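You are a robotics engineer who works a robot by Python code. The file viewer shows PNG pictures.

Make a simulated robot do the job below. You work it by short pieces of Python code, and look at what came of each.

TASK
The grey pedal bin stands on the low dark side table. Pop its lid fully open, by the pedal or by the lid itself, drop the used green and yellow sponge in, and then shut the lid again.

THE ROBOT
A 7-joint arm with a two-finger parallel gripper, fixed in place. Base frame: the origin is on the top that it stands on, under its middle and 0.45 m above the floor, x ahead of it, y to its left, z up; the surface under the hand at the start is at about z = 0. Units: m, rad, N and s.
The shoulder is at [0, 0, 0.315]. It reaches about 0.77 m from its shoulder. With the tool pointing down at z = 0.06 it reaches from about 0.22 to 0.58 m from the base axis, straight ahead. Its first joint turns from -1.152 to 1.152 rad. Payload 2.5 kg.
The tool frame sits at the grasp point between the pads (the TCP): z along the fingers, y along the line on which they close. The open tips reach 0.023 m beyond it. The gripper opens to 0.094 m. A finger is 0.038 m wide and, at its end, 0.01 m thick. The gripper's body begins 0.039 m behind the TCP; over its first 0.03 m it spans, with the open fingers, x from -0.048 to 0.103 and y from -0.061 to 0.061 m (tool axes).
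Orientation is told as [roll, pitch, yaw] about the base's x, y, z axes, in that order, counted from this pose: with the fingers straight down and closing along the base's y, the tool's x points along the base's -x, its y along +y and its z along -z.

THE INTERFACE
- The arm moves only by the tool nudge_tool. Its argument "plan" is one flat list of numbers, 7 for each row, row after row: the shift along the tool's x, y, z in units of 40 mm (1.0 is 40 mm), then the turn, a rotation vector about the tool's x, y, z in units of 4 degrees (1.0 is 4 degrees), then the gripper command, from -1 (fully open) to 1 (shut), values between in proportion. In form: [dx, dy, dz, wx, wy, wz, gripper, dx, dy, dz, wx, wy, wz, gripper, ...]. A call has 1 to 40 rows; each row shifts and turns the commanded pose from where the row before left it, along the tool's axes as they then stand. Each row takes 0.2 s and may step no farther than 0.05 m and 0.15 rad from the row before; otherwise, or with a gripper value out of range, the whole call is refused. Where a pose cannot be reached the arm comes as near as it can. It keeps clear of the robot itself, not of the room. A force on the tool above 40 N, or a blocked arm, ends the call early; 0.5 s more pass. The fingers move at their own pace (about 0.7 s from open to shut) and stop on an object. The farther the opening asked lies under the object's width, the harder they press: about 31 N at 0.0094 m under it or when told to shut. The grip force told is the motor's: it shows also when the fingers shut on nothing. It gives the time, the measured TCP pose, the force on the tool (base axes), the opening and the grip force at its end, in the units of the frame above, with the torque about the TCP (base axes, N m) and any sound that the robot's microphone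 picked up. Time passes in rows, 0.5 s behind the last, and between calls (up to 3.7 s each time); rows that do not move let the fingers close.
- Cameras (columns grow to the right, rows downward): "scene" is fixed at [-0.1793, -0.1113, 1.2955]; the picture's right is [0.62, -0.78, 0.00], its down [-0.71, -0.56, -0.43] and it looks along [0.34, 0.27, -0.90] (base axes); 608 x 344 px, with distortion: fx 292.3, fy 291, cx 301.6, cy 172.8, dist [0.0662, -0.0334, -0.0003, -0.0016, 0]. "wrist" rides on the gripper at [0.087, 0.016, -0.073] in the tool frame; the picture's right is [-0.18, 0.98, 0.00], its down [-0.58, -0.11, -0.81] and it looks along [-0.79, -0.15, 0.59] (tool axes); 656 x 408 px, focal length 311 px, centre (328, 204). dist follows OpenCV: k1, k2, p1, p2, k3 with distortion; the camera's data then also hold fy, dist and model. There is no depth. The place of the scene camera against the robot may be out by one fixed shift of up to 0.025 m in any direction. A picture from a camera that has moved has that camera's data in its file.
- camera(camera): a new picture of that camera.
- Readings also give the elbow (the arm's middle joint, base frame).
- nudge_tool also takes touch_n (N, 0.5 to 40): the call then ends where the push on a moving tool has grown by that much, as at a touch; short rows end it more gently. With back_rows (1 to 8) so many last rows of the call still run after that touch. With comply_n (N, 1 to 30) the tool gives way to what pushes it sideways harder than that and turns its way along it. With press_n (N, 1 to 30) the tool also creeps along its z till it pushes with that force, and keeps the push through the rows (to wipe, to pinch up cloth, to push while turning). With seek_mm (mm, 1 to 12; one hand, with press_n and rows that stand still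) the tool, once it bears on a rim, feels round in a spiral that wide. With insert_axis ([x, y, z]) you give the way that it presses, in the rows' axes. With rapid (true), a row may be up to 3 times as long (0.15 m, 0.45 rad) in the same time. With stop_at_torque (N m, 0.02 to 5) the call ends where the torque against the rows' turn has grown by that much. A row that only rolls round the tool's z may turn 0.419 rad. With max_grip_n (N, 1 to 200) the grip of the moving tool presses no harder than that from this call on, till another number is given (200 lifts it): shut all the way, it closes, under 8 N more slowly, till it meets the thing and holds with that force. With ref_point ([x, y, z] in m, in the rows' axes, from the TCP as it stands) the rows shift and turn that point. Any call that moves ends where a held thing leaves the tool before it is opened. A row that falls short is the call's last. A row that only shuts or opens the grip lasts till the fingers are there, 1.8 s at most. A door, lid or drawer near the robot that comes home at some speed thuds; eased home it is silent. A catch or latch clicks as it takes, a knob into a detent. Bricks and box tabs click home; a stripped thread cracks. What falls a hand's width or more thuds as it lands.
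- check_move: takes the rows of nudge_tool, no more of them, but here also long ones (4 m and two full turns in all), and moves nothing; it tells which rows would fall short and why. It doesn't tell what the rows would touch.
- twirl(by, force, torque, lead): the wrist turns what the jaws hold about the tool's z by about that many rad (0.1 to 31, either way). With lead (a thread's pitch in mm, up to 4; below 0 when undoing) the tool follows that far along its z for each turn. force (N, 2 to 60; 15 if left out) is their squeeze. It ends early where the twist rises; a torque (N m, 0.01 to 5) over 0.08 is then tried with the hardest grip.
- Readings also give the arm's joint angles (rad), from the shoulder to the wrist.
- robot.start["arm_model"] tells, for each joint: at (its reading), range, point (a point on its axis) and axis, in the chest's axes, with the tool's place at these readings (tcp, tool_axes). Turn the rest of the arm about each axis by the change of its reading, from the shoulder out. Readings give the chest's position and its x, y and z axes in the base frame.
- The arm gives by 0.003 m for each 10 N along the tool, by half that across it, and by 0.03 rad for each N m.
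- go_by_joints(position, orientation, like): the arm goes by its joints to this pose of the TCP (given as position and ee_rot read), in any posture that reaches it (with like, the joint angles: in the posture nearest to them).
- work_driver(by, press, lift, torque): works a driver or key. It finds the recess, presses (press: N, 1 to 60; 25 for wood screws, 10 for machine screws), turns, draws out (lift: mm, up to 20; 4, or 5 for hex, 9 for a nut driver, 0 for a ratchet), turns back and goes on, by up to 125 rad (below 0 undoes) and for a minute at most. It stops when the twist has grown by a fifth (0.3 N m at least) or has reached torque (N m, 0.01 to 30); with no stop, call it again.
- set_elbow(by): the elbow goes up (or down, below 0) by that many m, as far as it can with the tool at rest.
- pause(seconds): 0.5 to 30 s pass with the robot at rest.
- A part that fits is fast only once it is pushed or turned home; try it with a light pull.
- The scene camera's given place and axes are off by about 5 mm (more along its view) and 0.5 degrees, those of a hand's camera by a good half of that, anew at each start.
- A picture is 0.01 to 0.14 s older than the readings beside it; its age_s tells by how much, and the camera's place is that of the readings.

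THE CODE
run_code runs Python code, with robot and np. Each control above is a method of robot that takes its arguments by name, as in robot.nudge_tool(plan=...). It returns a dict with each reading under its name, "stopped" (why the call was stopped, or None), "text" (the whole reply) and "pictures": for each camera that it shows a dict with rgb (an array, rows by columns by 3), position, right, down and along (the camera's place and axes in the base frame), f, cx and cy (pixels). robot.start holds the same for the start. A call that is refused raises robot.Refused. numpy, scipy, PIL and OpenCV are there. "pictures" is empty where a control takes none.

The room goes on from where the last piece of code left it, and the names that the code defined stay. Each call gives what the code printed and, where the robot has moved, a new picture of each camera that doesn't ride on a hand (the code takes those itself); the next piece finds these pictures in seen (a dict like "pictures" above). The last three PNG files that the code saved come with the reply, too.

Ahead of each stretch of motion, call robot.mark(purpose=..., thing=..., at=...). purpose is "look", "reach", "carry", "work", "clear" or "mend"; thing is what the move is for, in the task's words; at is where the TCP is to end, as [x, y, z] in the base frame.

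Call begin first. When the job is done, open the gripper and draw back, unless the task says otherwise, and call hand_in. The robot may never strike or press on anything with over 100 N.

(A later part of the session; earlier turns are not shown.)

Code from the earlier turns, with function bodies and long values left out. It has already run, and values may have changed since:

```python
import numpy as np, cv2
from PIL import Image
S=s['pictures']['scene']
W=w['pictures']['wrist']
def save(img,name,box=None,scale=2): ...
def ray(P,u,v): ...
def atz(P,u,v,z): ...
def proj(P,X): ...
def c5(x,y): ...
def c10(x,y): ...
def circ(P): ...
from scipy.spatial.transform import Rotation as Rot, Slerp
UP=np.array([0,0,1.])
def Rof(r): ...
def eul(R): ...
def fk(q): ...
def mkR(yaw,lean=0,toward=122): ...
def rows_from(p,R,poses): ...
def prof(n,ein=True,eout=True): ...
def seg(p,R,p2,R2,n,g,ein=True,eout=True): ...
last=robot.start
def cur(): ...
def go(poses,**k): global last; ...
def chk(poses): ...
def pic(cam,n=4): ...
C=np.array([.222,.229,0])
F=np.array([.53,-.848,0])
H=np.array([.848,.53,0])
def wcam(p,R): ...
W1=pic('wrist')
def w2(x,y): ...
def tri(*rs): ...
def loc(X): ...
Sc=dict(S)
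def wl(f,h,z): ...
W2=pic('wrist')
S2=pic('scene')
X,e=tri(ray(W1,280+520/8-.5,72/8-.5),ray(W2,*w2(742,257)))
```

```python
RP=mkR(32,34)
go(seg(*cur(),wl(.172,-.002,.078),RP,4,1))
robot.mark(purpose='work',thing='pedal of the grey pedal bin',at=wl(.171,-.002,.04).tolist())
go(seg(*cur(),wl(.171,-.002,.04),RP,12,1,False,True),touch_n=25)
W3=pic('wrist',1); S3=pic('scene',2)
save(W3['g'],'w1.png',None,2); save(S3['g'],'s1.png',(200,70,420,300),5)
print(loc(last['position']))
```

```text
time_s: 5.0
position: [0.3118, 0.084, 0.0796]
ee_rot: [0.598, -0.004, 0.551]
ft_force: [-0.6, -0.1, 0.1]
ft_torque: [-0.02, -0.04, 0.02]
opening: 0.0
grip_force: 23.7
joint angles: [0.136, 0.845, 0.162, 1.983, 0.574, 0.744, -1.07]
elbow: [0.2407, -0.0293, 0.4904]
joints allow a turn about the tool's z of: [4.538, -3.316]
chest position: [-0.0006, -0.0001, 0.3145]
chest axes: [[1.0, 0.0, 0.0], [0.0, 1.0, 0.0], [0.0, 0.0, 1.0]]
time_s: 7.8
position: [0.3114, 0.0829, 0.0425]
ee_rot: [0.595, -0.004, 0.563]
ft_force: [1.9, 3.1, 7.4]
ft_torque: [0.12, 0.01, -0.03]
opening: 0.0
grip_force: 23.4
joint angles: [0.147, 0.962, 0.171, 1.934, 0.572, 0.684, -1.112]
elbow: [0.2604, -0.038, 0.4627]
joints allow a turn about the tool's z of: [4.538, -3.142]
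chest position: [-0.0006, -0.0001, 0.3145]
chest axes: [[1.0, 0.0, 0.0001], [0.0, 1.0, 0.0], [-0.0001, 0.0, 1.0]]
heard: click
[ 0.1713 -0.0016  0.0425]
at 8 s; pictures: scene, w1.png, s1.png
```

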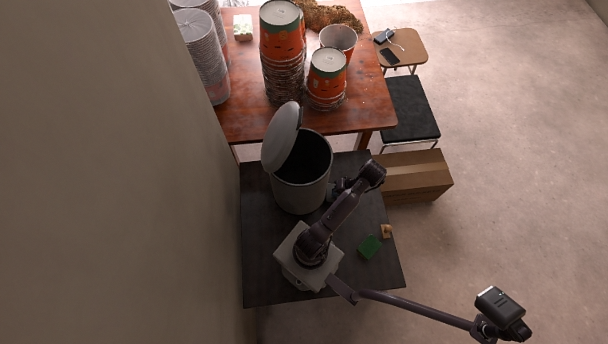

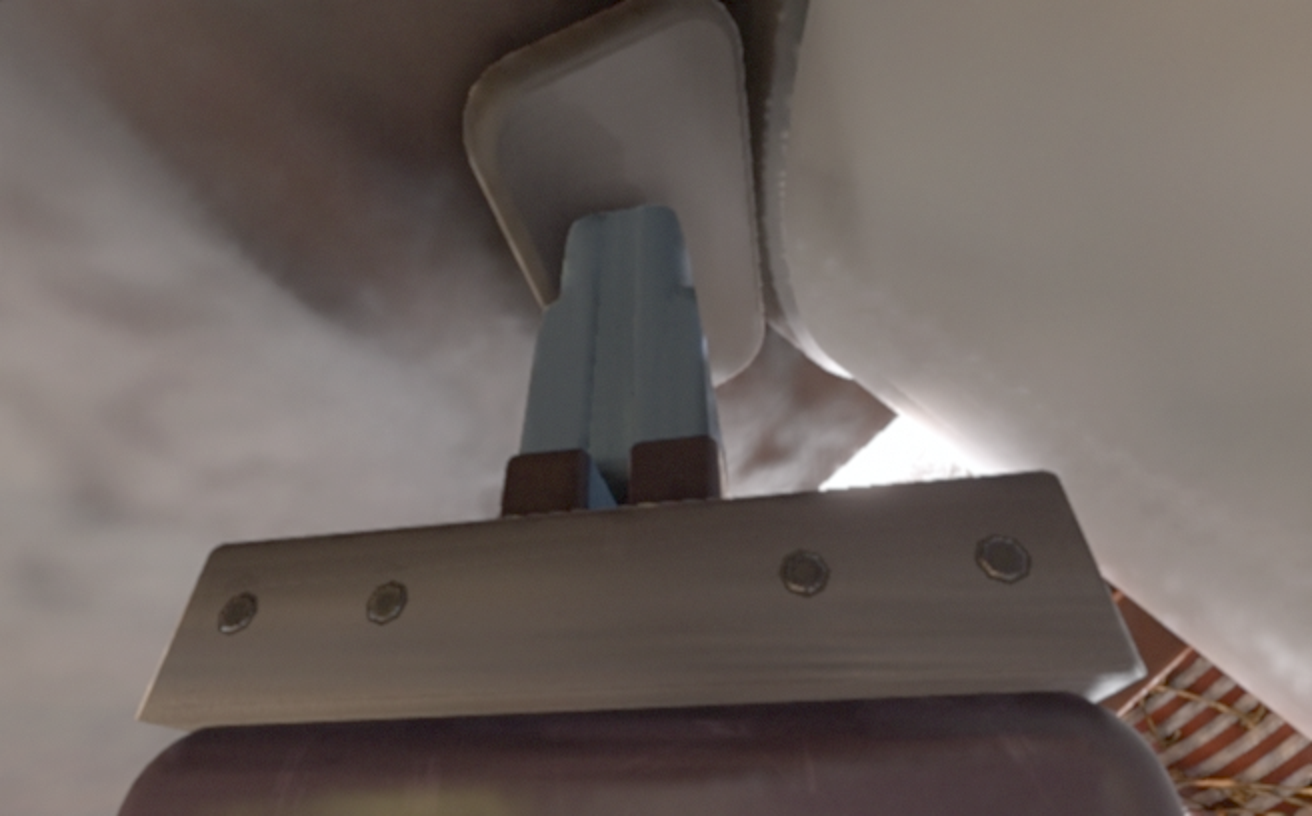

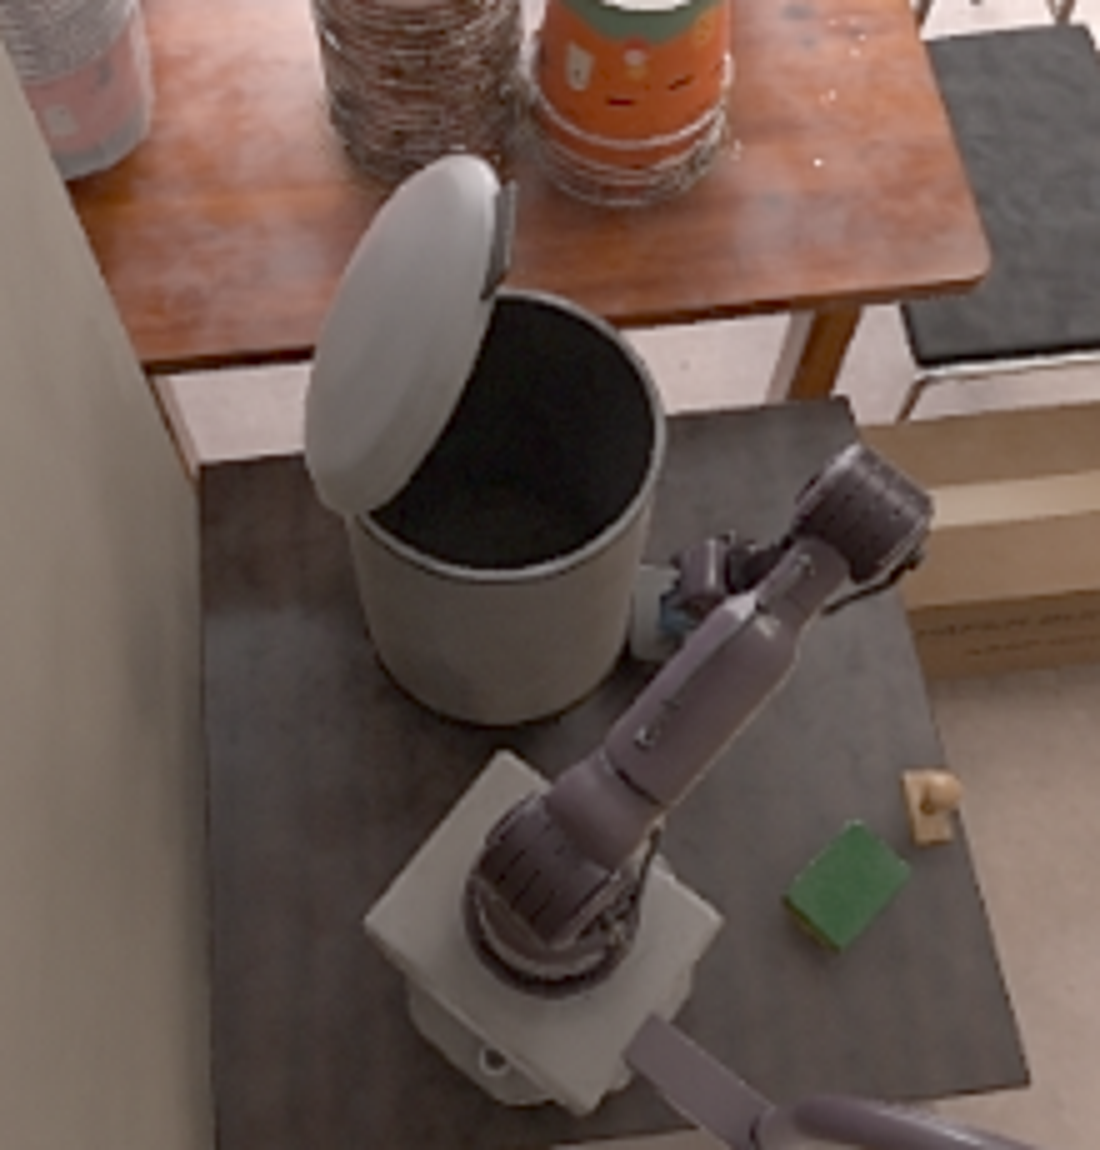

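```python
HF,HZ=-.13,.348
def lidpt(th,r,h=0,n=0):
    t=np.radians(th); return wl(HF+r*np.cos(t)-n*np.sin(t),h,HZ+r*np.sin(t)+n*np.cos(t))
for th in [0,55,60,65,70,75,80,90,100]:
    print(th,((proj(Sc,np.array([lidpt(th,.277,.038,.003),lidpt(th,.277,-.037,.003)]))-[200,70]+.5)*5).round().tolist())
```

```text
0 [[699.0, 395.0], [693.0, 484.0]]
55 [[544.0, 188.0], [531.0, 290.0]]
60 [[511.0, 172.0], [496.0, 274.0]]
65 [[475.0, 157.0], [459.0, 260.0]]
70 [[437.0, 143.0], [419.0, 247.0]]
75 [[397.0, 131.0], [378.0, 235.0]]
80 [[357.0, 122.0], [336.0, 226.0]]
90 [[274.0, 110.0], [250.0, 214.0]]
100 [[194.0, 108.0], [168.0, 211.0]]
at 8 s; pictures: none, as the robot has not moved
```

```python
robot.mark(purpose='work',thing='pedal of the grey pedal bin',at=wl(.170,-.002,.029).tolist())
go(seg(*cur(),wl(.170,-.002,.027),RP,10,1,False,False),touch_n=9)
W3=pic('wrist',1); S3=pic('scene',3)
save(W3['g'],'w1.png',None,2); save(S3['g'],'s1.png',(200,70,420,300),5)
print(loc(last['position']))
```

```text
time_s: 9.7
position: [0.3123, 0.0834, 0.0389]
ee_rot: [0.594, 0.001, 0.561]
ft_force: [1.5, 0.4, 5.2]
ft_torque: [0.03, 0.0, -0.02]
opening: 0.0
grip_force: 23.7
joint angles: [0.141, 0.972, 0.169, 1.927, 0.569, 0.679, -1.107]
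elbow: [0.2636, -0.0336, 0.4623]
joints allow a turn about the tool's z of: [4.538, -3.142]
chest position: [-0.0006, -0.0001, 0.3145]
chest axes: [[1.0, 0.0, 0.0], [0.0, 1.0, 0.0], [0.0, 0.0, 1.0]]
stopped in row 6: the force on the tool changed by as much as was asked; the commanded pose now lies on the row's line, as far along as the tool got
[ 0.1713 -0.0006  0.0389]
at 10 s; pictures: scene, w1.png, s1.png
```

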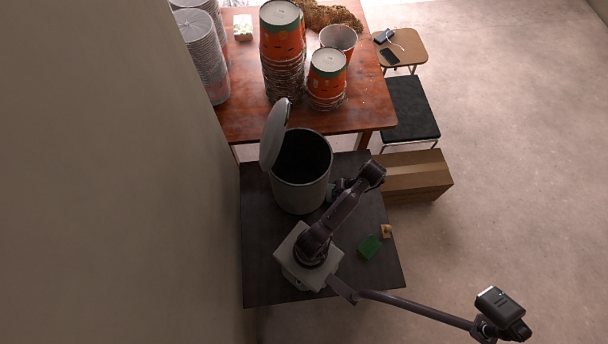

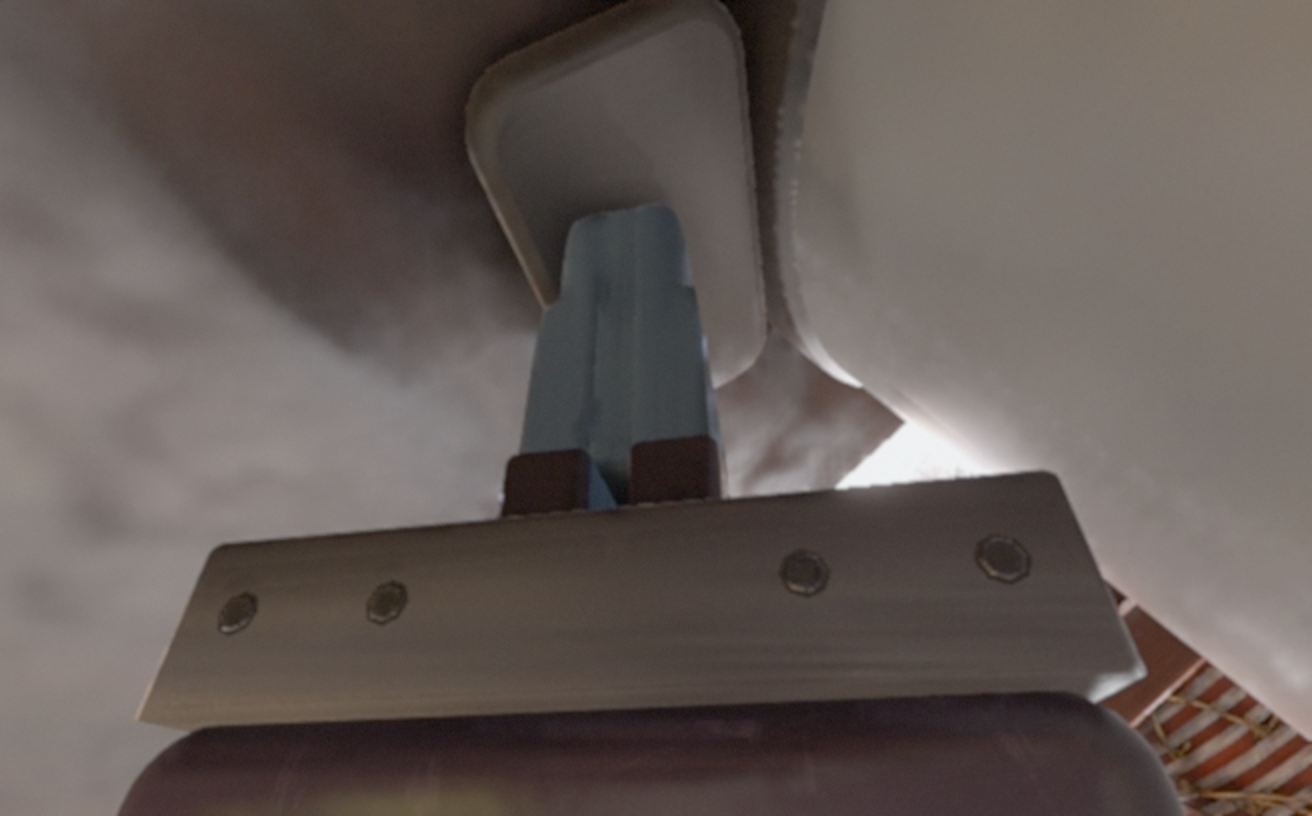

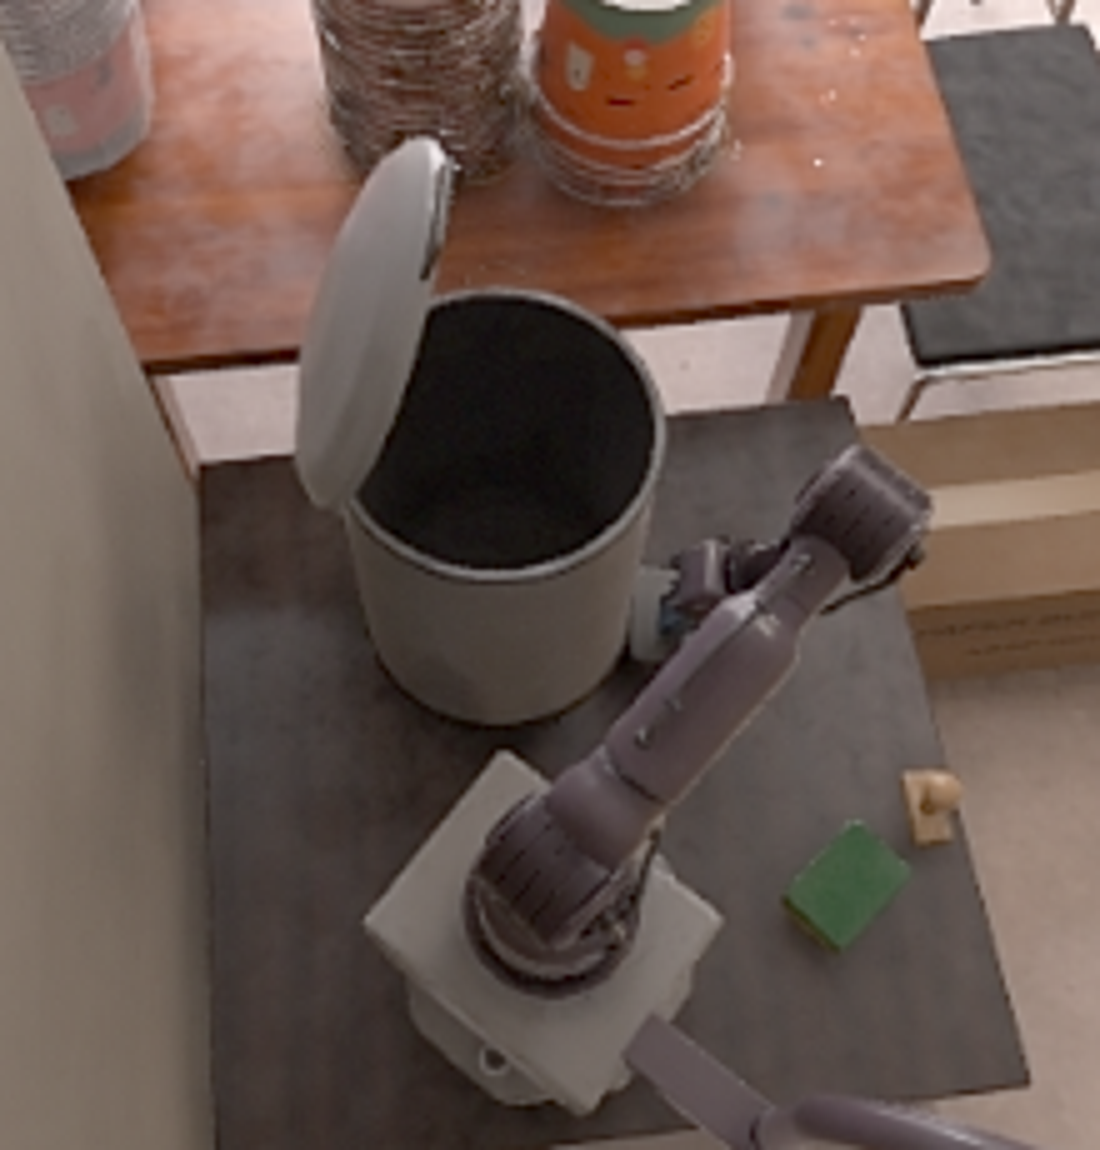

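```python
robot.mark(purpose='clear',thing='pedal of the grey pedal bin',at=wl(.171,-.001,.048).tolist())
go(seg(*cur(),wl(.1713,-.001,.048),RP,3,1,False,False))
W4=pic('wrist',1); S4=pic('scene',3)
save(W4['g'],'w1.png',None,1.5); save(S4['g'],'s1.png',(200,70,420,300),5)
print(loc(last['position']))
```

```text
time_s: 10.6
position: [0.3114, 0.0816, 0.0478]
ee_rot: [0.593, 0.003, 0.561]
ft_force: [1.1, -0.1, 0.6]
ft_torque: [0.01, -0.01, 0.0]
opening: 0.0
grip_force: 23.8
joint angles: [0.141, 0.944, 0.166, 1.943, 0.565, 0.689, -1.096]
elbow: [0.2609, -0.0323, 0.4691]
joints allow a turn about the tool's z of: [4.538, -3.316]
chest position: [-0.0006, -0.0001, 0.3145]
chest axes: [[1.0, 0.0, 0.0], [0.0, 1.0, 0.0], [0.0, 0.0, 1.0]]
[ 0.1724 -0.0023  0.0478]
at 11 s; pictures: scene, w1.png, s1.png
```

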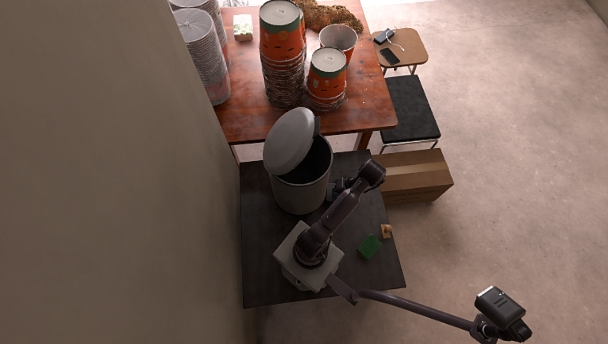

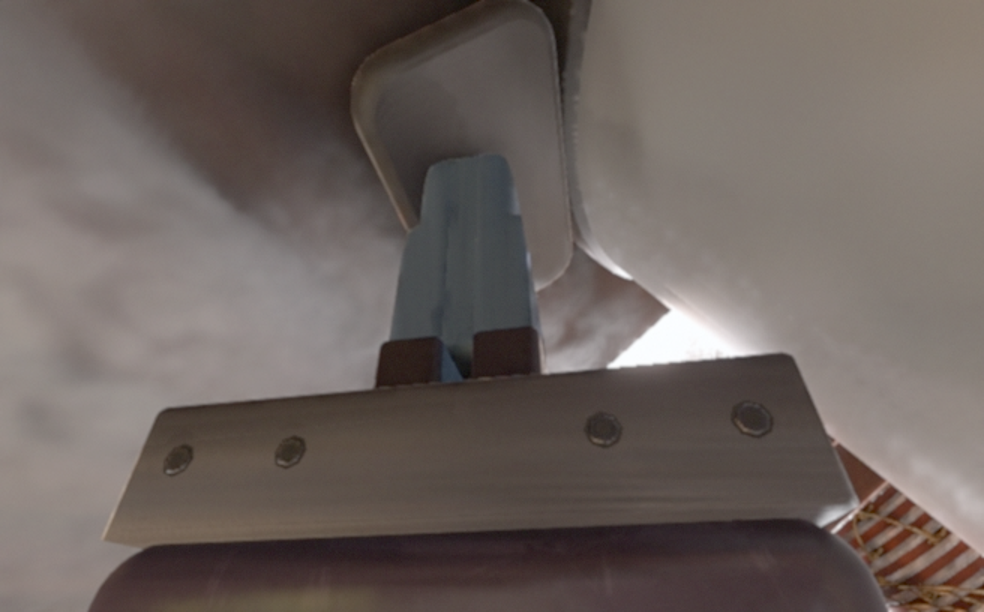

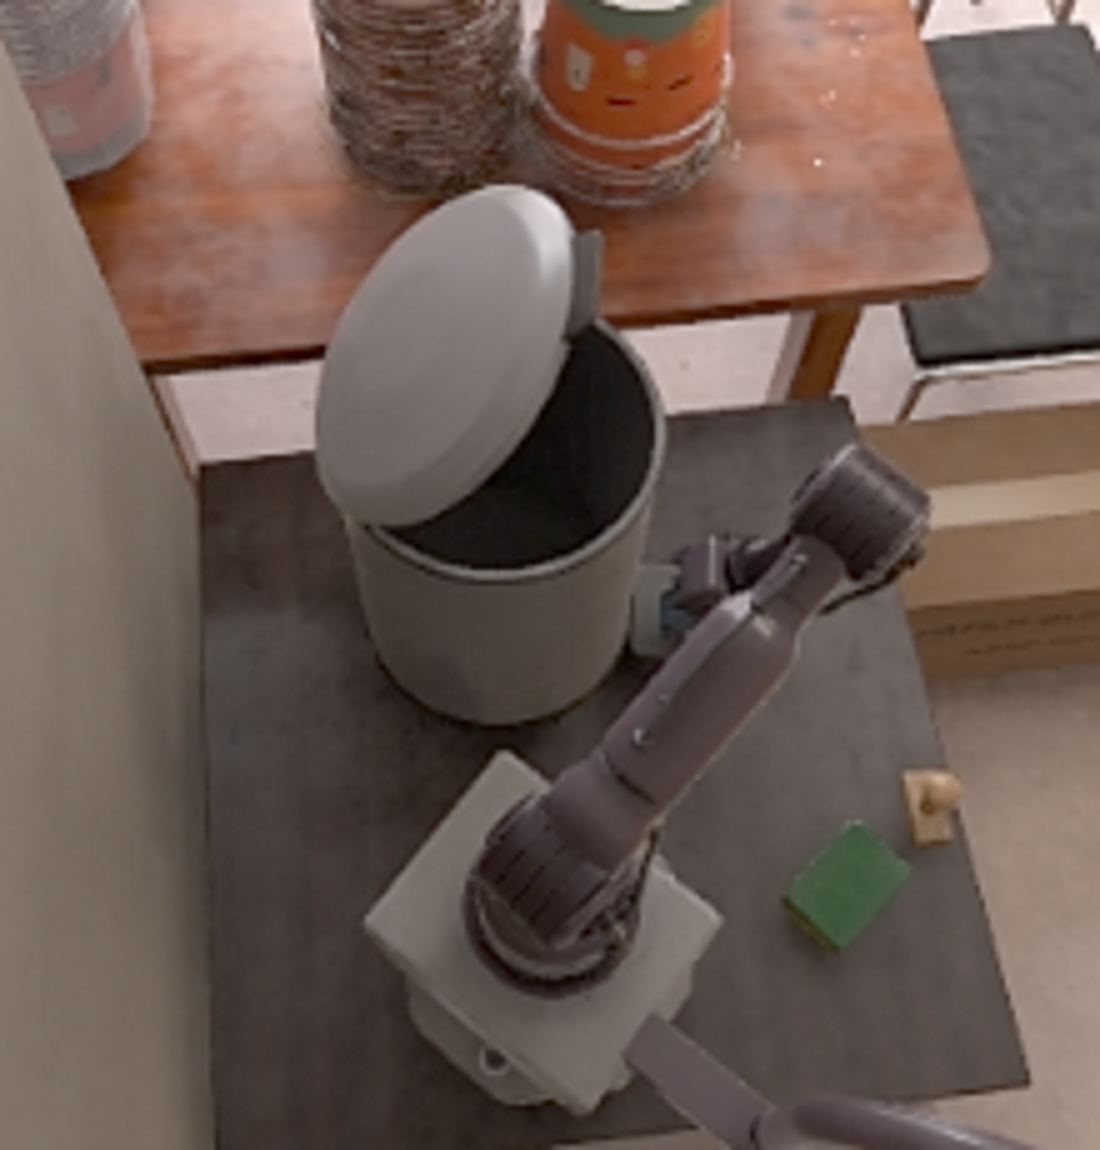

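```python
def ath(P,u,v,h):
    o,d=ray(P,u,v); t=(h-(o-C)@H)/(d@H); return loc(o+t*d)
g=255*np.clip(W3['rgb']/110,0,1)**.7
save(cv2.GaussianBlur(g,(0,0),.7),'w1.png',(210,0,450,200),5)
W5=pic('wrist',8); S5=pic('scene',3)
g=255*np.clip(W5['rgb']/110,0,1)**.7
save(g,'w2.png',(210,0,450,200),5)
save(S5['g'],'s1.png',(200,70,420,300),3)
for h in [-.04,-.044]:
    print([ath(W3,*w2(*p),h) for p in [(530,92),(680,28),(500,60),(620,2)]])
print(loc(W3['position']),loc(W5['position']))
```

```text
[array([ 0.1652, -0.04  ,  0.0034]), array([ 0.1362, -0.04  ,  0.0072]), array([ 0.1633, -0.04  , -0.0132]), array([ 0.1363, -0.04  , -0.0132])]
[array([ 0.168 , -0.044 ,  0.0121]), array([ 0.1414, -0.044 ,  0.0156]), array([ 0.1663, -0.044 , -0.0031]), array([ 0.1415, -0.044 , -0.003 ])]
[ 0.1992 -0.0881  0.1089] [ 0.2008 -0.0881  0.1183]
at 11 s; pictures: w1.png, w2.png, s1.png
```

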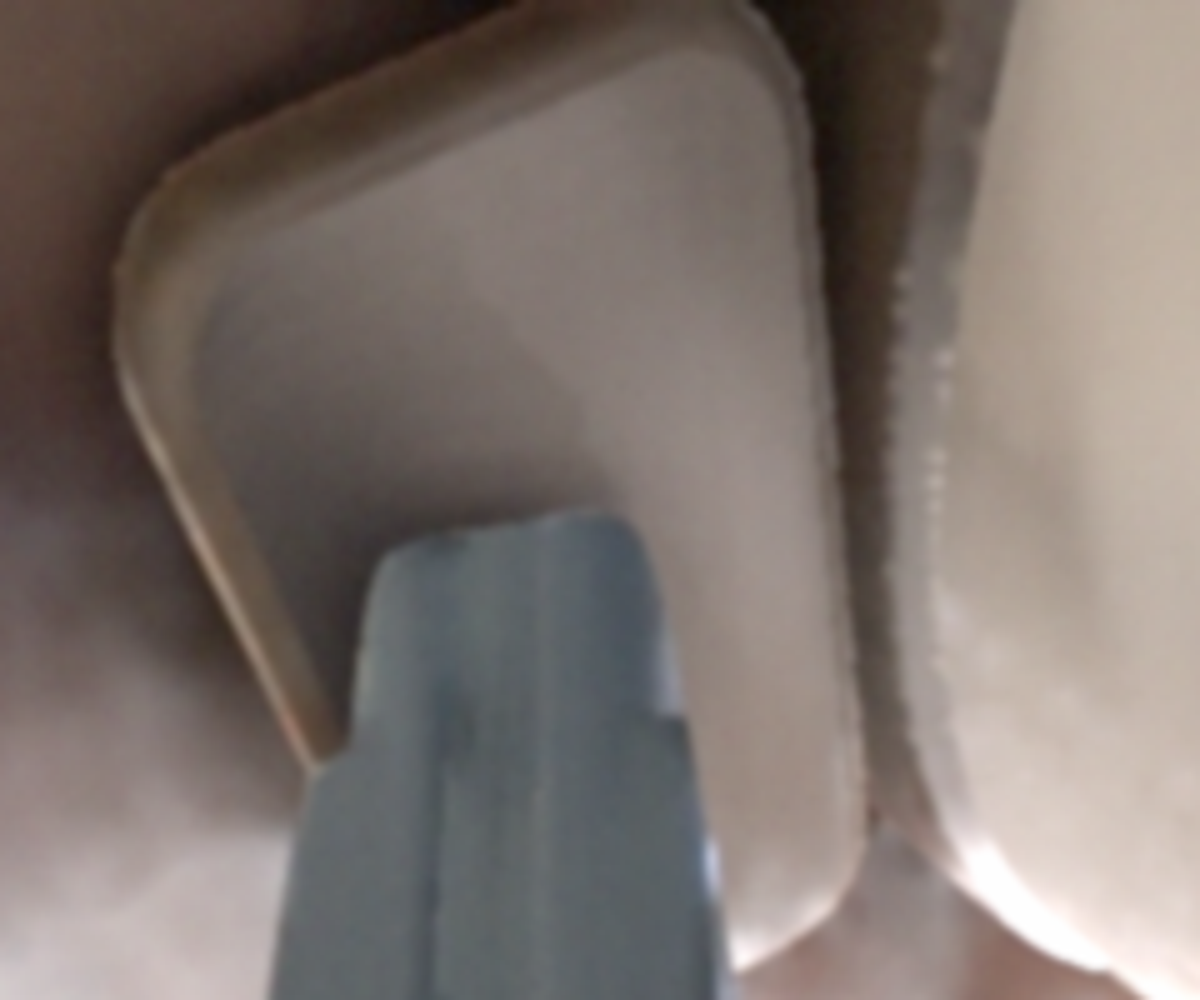

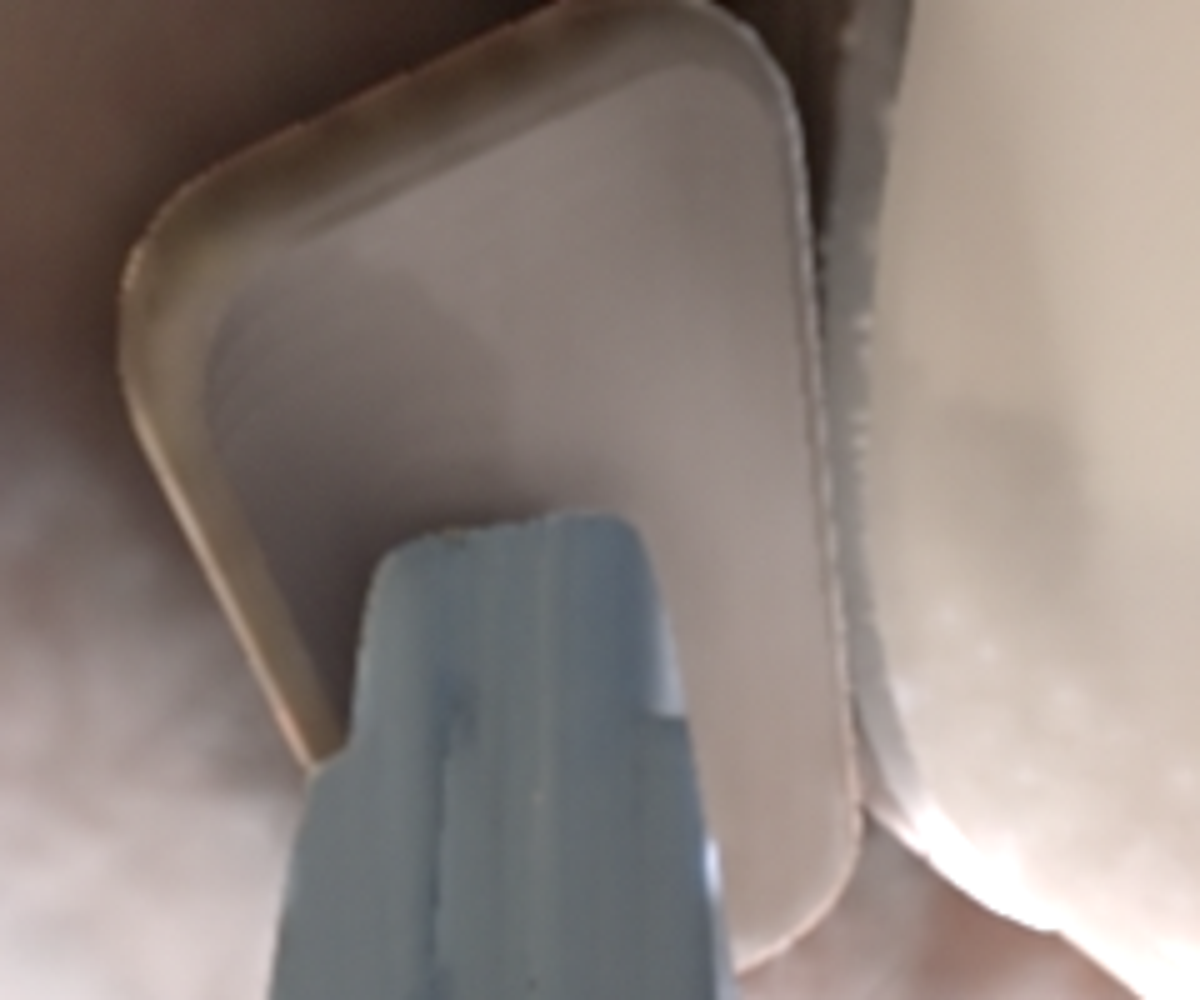

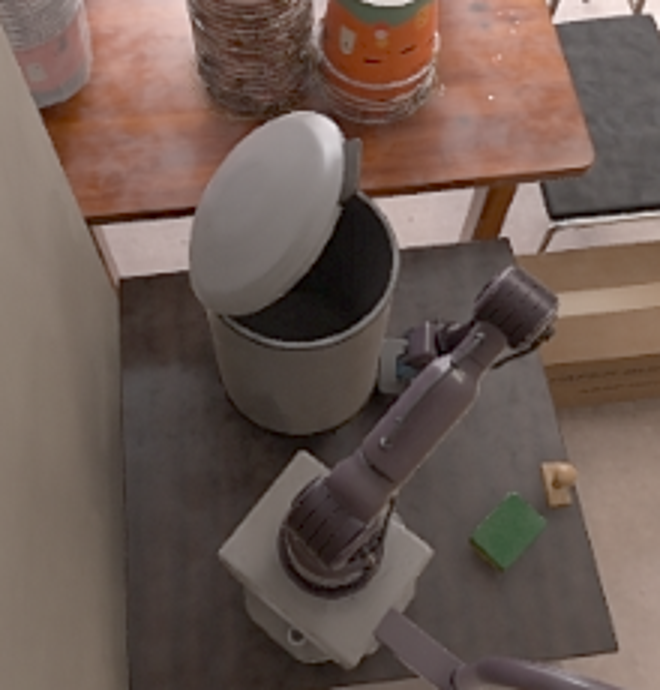

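```python
last=robot.pause(seconds=0.6); print(last['text'])
```

```text
time_s: 11.7
position: [0.31, 0.0811, 0.0482]
ee_rot: [0.595, 0.004, 0.561]
ft_force: [-1.0, -0.1, 5.9]
mean force: [-0.05, -0.93, 6.3]
ft_torque: [0.04, 0.01, -0.02]
opening: 0.0
grip_force: 23.1
joint angles: [0.143, 0.941, 0.166, 1.943, 0.564, 0.696, -1.096]
elbow: [0.257, -0.0329, 0.4704]
chest position: [-0.0006, -0.0001, 0.3145]
chest axes: [[1.0, 0.0, 0.0], [0.0, 1.0, 0.0], [0.0, 0.0, 1.0]]
at 12 s; pictures: scene
```

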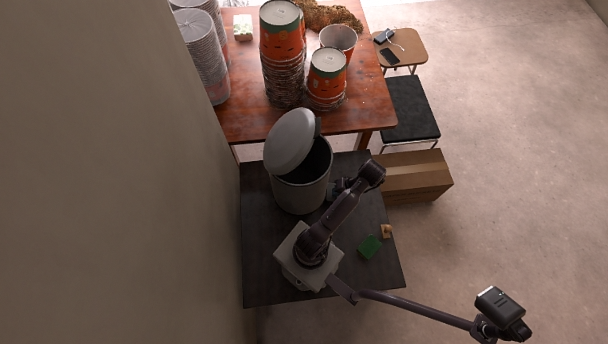

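```python
robot.mark(purpose='work',thing='pedal of the grey pedal bin',at=wl(.171,-.002,.034).tolist())
p,R=cur(); p2=p-.0175*UP-.001*F
go([(p2,R,1),(p2,R,1),(p2,R,1)])
W4=pic('wrist',1); S4=pic('scene',3)
save(W4['g'],'w1.png',None,1.5); save(S4['g'],'s1.png',(200,70,420,300),5)
print(loc(last['position']))
```

```text
time_s: 12.4
position: [0.3113, 0.0817, 0.0374]
ee_rot: [0.599, 0.006, 0.56]
ft_force: [-2.6, -1.8, 20.2]
mean force: [-2.35, -1.01, 20.04]
ft_torque: [0.07, 0.07, -0.05]
opening: 0.0
grip_force: 23.6
joint angles: [0.148, 0.981, 0.171, 1.923, 0.565, 0.681, -1.108]
elbow: [0.2614, -0.0318, 0.4614]
joints allow a turn about the tool's z of: [4.538, -3.142]
chest position: [-0.0006, -0.0001, 0.3145]
chest axes: [[1.0, 0.0, 0.0001], [0.0, 1.0, 0.0], [-0.0001, 0.0, 1.0]]
[ 0.1722 -0.0023  0.0374]
at 12 s; pictures: scene, w1.png, s1.png
```

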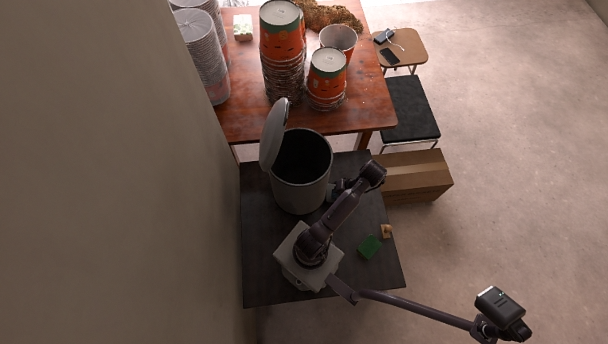

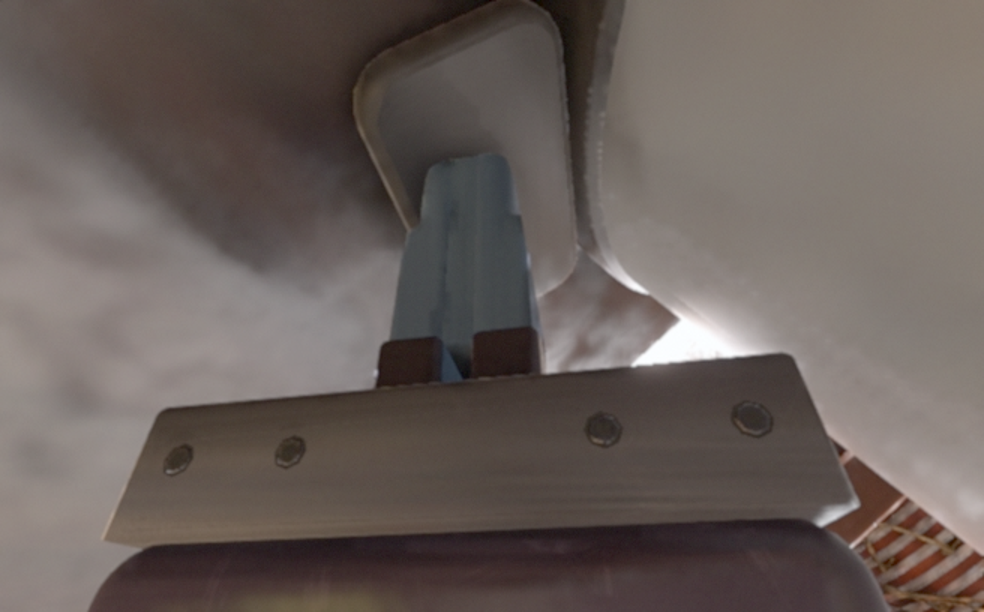

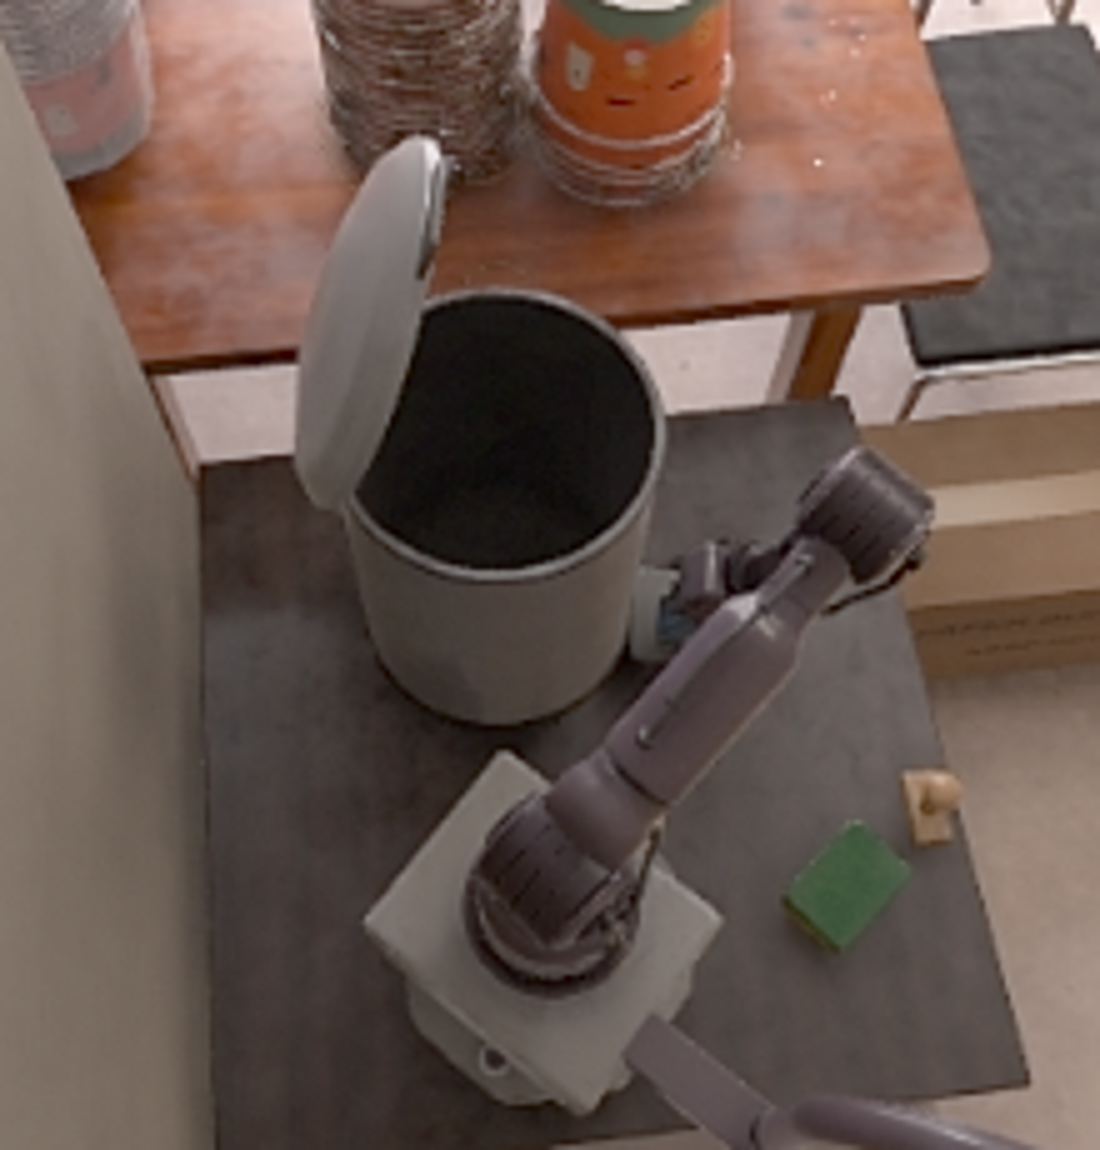

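```python
robot.mark(purpose='clear',thing='pedal of the grey pedal bin',at=wl(.185,-.002,.095).tolist())
zs=[.045,.050,.055,.060,.065,.069,.073]
go([(wl(.173,-.002,z),RP,1) for z in zs]+[(wl(.177,-.002,.083),RP,1),(wl(.185,-.002,.097),RP,1)])
W4=pic('wrist',1); S4=pic('scene',1)
save(W4['g'],'w1.png',None,1.5); save(S4['g'],'s1.png',(200,70,420,300),4)
print(loc(last['position']))
```

```text
time_s: 14.7
position: [0.3156, 0.0714, 0.0891]
ee_rot: [0.58, 0.004, 0.554]
ft_force: [0.2, 0.6, -0.2]
ft_torque: [0.02, 0.0, 0.0]
opening: 0.0
grip_force: 23.4
joint angles: [0.152, 0.815, 0.154, 1.976, 0.536, 0.773, -1.045]
elbow: [0.2325, -0.032, 0.504]
joints allow a turn about the tool's z of: [4.538, -3.316]
chest position: [-0.0006, -0.0001, 0.3145]
chest axes: [[1.0, 0.0, 0.0], [0.0, 1.0, 0.0], [0.0, 0.0, 1.0]]
heard: thud
[ 0.1833 -0.0042  0.0891]
at 15 s; pictures: scene, w1.png, s1.png
```

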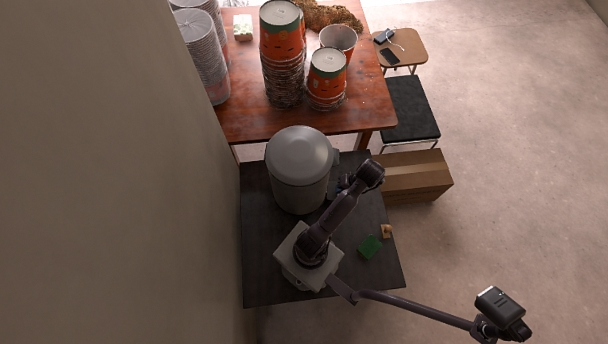

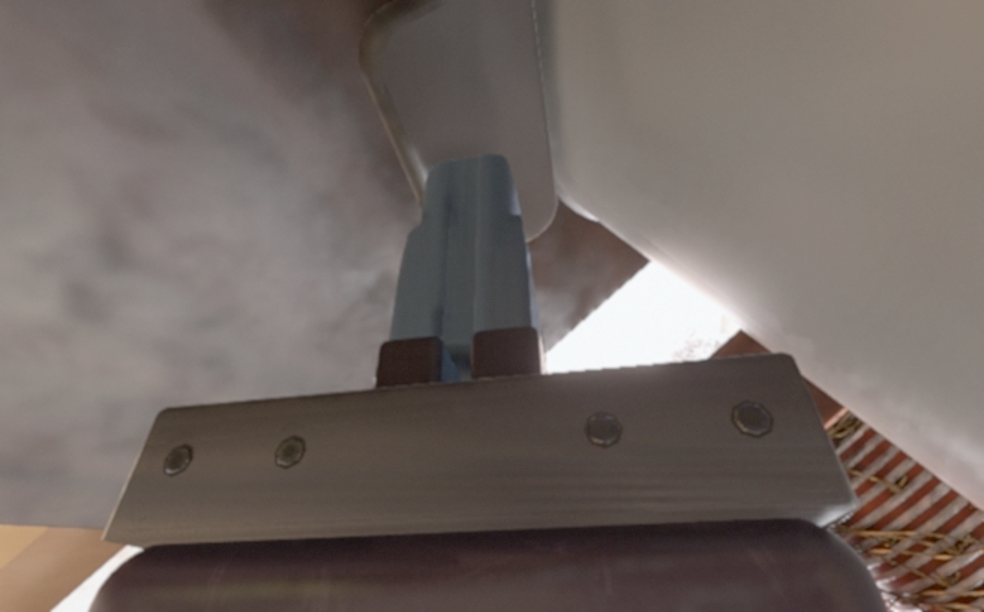

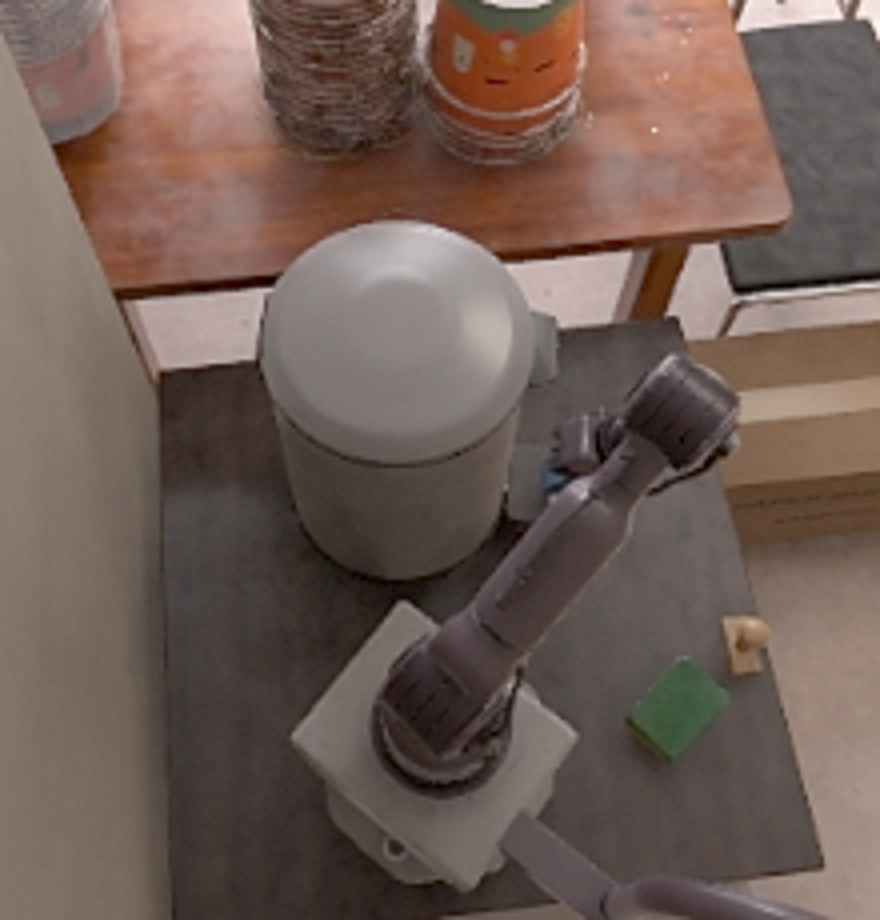

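```python
def d5(x,y): return (200+(x+.5)/5-.5,70+(y+.5)/5-.5)
print('hinge block',[loc(atz(Sc,*c10(*p),.348)) for p in [(118,285),(97,450)]])
for z in [.335,.345,.355]:
    print('rim',z,circ([atz(Sc,*d5(*p),z) for p in [(345,505),(400,560),(490,583),(580,560),(645,495),(666,420),(640,345),(580,300),(510,287),(445,297)]]))
for a,b in [((699,394),(694,484)),((601,230),(593,328)),((515,180),(503,280))]:
    print(ath(Sc,*d5(*((np.array(a)+b)/2)),0.001))
print('wall/floor',[atz(Sc,u,v,-.45) for u,v in [(256,312),(258,340)]],'table edge',[atz(Sc,*c5(*p),0) for p in [(102,365),(118,1090)]])
def walld(X): return ((X[0]-.151)-(X[1]-.552))*.7071
print([walld(atz(Sc,u,v,-.45)) for u,v in [(256,312),(258,340)]])
def gw(w): return float(np.clip(1-2*w/.094,-1,1))
def fork(tip,lam,w,side=-1,yaw=32):
    R=mkR(yaw,lam); return (np.array(tip)-R@np.array([0,side*w/2,.023]),R,gw(w))
WO=.06
def lamf(th): return 60-th*.14
def arcpose(th): return fork(lidpt(th,.2645-.007*min(th,90)/70),lamf(th),WO)
from scipy.interpolate import PchipInterpolator, CubicSpline
def spline(keys,n,ein=True,eout=True,rw=.25):
    P=np.array([k[0] for k in keys],float); Rs=Rot.from_matrix([k[1] for k in keys])
    d=[max(np.linalg.norm(P[i+1]-P[i]),rw*(Rs[i].inv()*Rs[i+1]).magnitude()) for i in range(len(P)-1)]
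    t=np.r_[0,np.cumsum(d)]; t/=t[-1]
    cs=PchipInterpolator(t,P); sl=Slerp(t,Rs)
    return [(cs(s),sl(min(s,1)).as_matrix(),float(np.interp(s,t,[k[2] for k in keys]))) for s in prof(n,ein,eout)]
keys=[(*cur(),1),fork(wl(.195,0,.17),47,.03),fork(wl(.205,0,.28),58,WO),fork(wl(.185,0,.325),60,WO),fork(wl(.160,0,.331),60,WO)]
up=spline(keys,11)
for q in up:
    w=(1-q[2])*.047
    print(loc(q[0]+q[1]@[0,-w/2,.023]),loc(q[0]+q[1]@[0,w/2+.01,.023]),loc(q[0]+q[1]@[0,.061,-.039]))
chk(up+[fork(wl(.1345,0,.331),60,WO)]+[arcpose(t) for t in range(0,105,8)])
```

```text
hinge block [array([-0.1277,  0.0327,  0.348 ]), array([-0.1237, -0.0383,  0.348 ])]
rim 0.335 (array([0.2242, 0.2311, 0.1278]), np.float64(0.0027613075023010837))
rim 0.345 (array([0.2199, 0.2276, 0.1264]), np.float64(0.0027325588557388573))
rim 0.355 (array([0.2156, 0.224 , 0.1251]), np.float64(0.002703810209176638))
[0.1481 0.001  0.3493]
[0.0643 0.001  0.5395]
[0.0093 0.001  0.5811]
wall/floor [array([-0.33 ,  0.087, -0.45 ]), array([-0.4174, -0.0079, -0.45  ])] table edge [array([0.1514, 0.5524, 0.    ]), array([-0.3138,  0.0865,  0.    ])]
[np.float64(-0.01134972558624414), np.float64(-0.006041262101494215)]
[ 0.1748 -0.0034  0.0833] [ 0.1634 -0.0033  0.0913] [ 0.1588 -0.003   0.1702]
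[ 0.1821 -0.002   0.1084] [ 0.1653 -0.0019  0.1218] [ 0.1684 -0.0017  0.1985]
[ 0.1893 -0.0007  0.1378] [ 0.167  -0.0006  0.1583] [ 0.1788 -0.0005  0.2316]
[ 0.1946 -0.      0.167 ] [ 0.1677 -0.      0.1953] [ 0.1877 -0.      0.2644]
[0.1985 0.0001 0.1964] [0.168  0.0001 0.2323] [0.1942 0.0001 0.2972]
[0.2019 0.0001 0.226 ] [0.1684 0.0001 0.2697] [0.2002 0.0001 0.33  ]
[0.2042 0.     0.2552] [0.1684 0.     0.3071] [0.2056 0.     0.3624]
[0.2047 0.     0.2837] [0.1678 0.     0.3432] [ 0.2094 -0.      0.3937]
[0.1925 0.     0.3172] [0.157  0.     0.3775] [ 0.1997 -0.      0.4271]
[ 0.1744 -0.      0.3291] [0.1394 0.     0.3898] [ 0.1826 -0.      0.4389]
[ 0.16  -0.     0.331] [0.125  0.     0.3916] [ 0.1682 -0.      0.4408]
every row is in reach
at 15 s; pictures: scene
```

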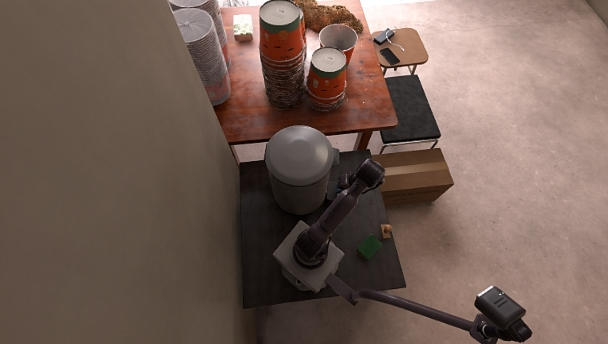

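```python
robot.mark(purpose='reach',thing='lid of the grey pedal bin (its front tab)',at=arcpose(0)[0].tolist())
go(up)
p,R=cur(); print('lower tip',loc(p+R@[0,-last['opening']/2,.023]))
W6=pic('wrist',3); S6=pic('scene',2)
def over(P,pts,name,sc=2):
    im=cv2.resize(P['g'].astype(np.uint8),None,fx=sc,fy=sc,interpolation=cv2.INTER_CUBIC)
    for uv in proj(P,np.array(pts)):
        if abs(uv).max()<5000: cv2.circle(im,(int((uv[0]+.5)*sc),int((uv[1]+.5)*sc)),3,(255,0,0),-1)
    Image.fromarray(im).save(name)
over(W6,[wl(.147,.038,.3515),wl(.147,-.037,.3515),wl(.1245,-.039,.3515)]+[p+R@[x,-last['opening']/2,.023] for x in(-.019,.019)],'w1.png')
save(S6['g'],'s1.png',(200,70,420,300),4)
```

```text
time_s: 17.3
position: [0.3112, 0.0886, 0.3678]
ee_rot: [1.048, -0.004, 0.561]
ft_force: [0.6, -0.8, -0.1]
ft_torque: [0.01, -0.01, 0.01]
opening: 0.0598
grip_force: 0.1
joint angles: [0.33, 0.34, 0.286, 1.801, 0.721, 1.698, -0.764]
elbow: [0.1229, -0.0305, 0.5882]
joints allow a turn about the tool's z of: [3.84, -2.269]
chest position: [-0.0006, -0.0001, 0.3145]
chest axes: [[1.0, 0.0, 0.0], [0.0, 1.0, 0.0], [0.0, 0.0, 1.0]]
lower tip [0.1613 0.0014 0.3304]
at 17 s; pictures: scene, w1.png, s1.png
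```

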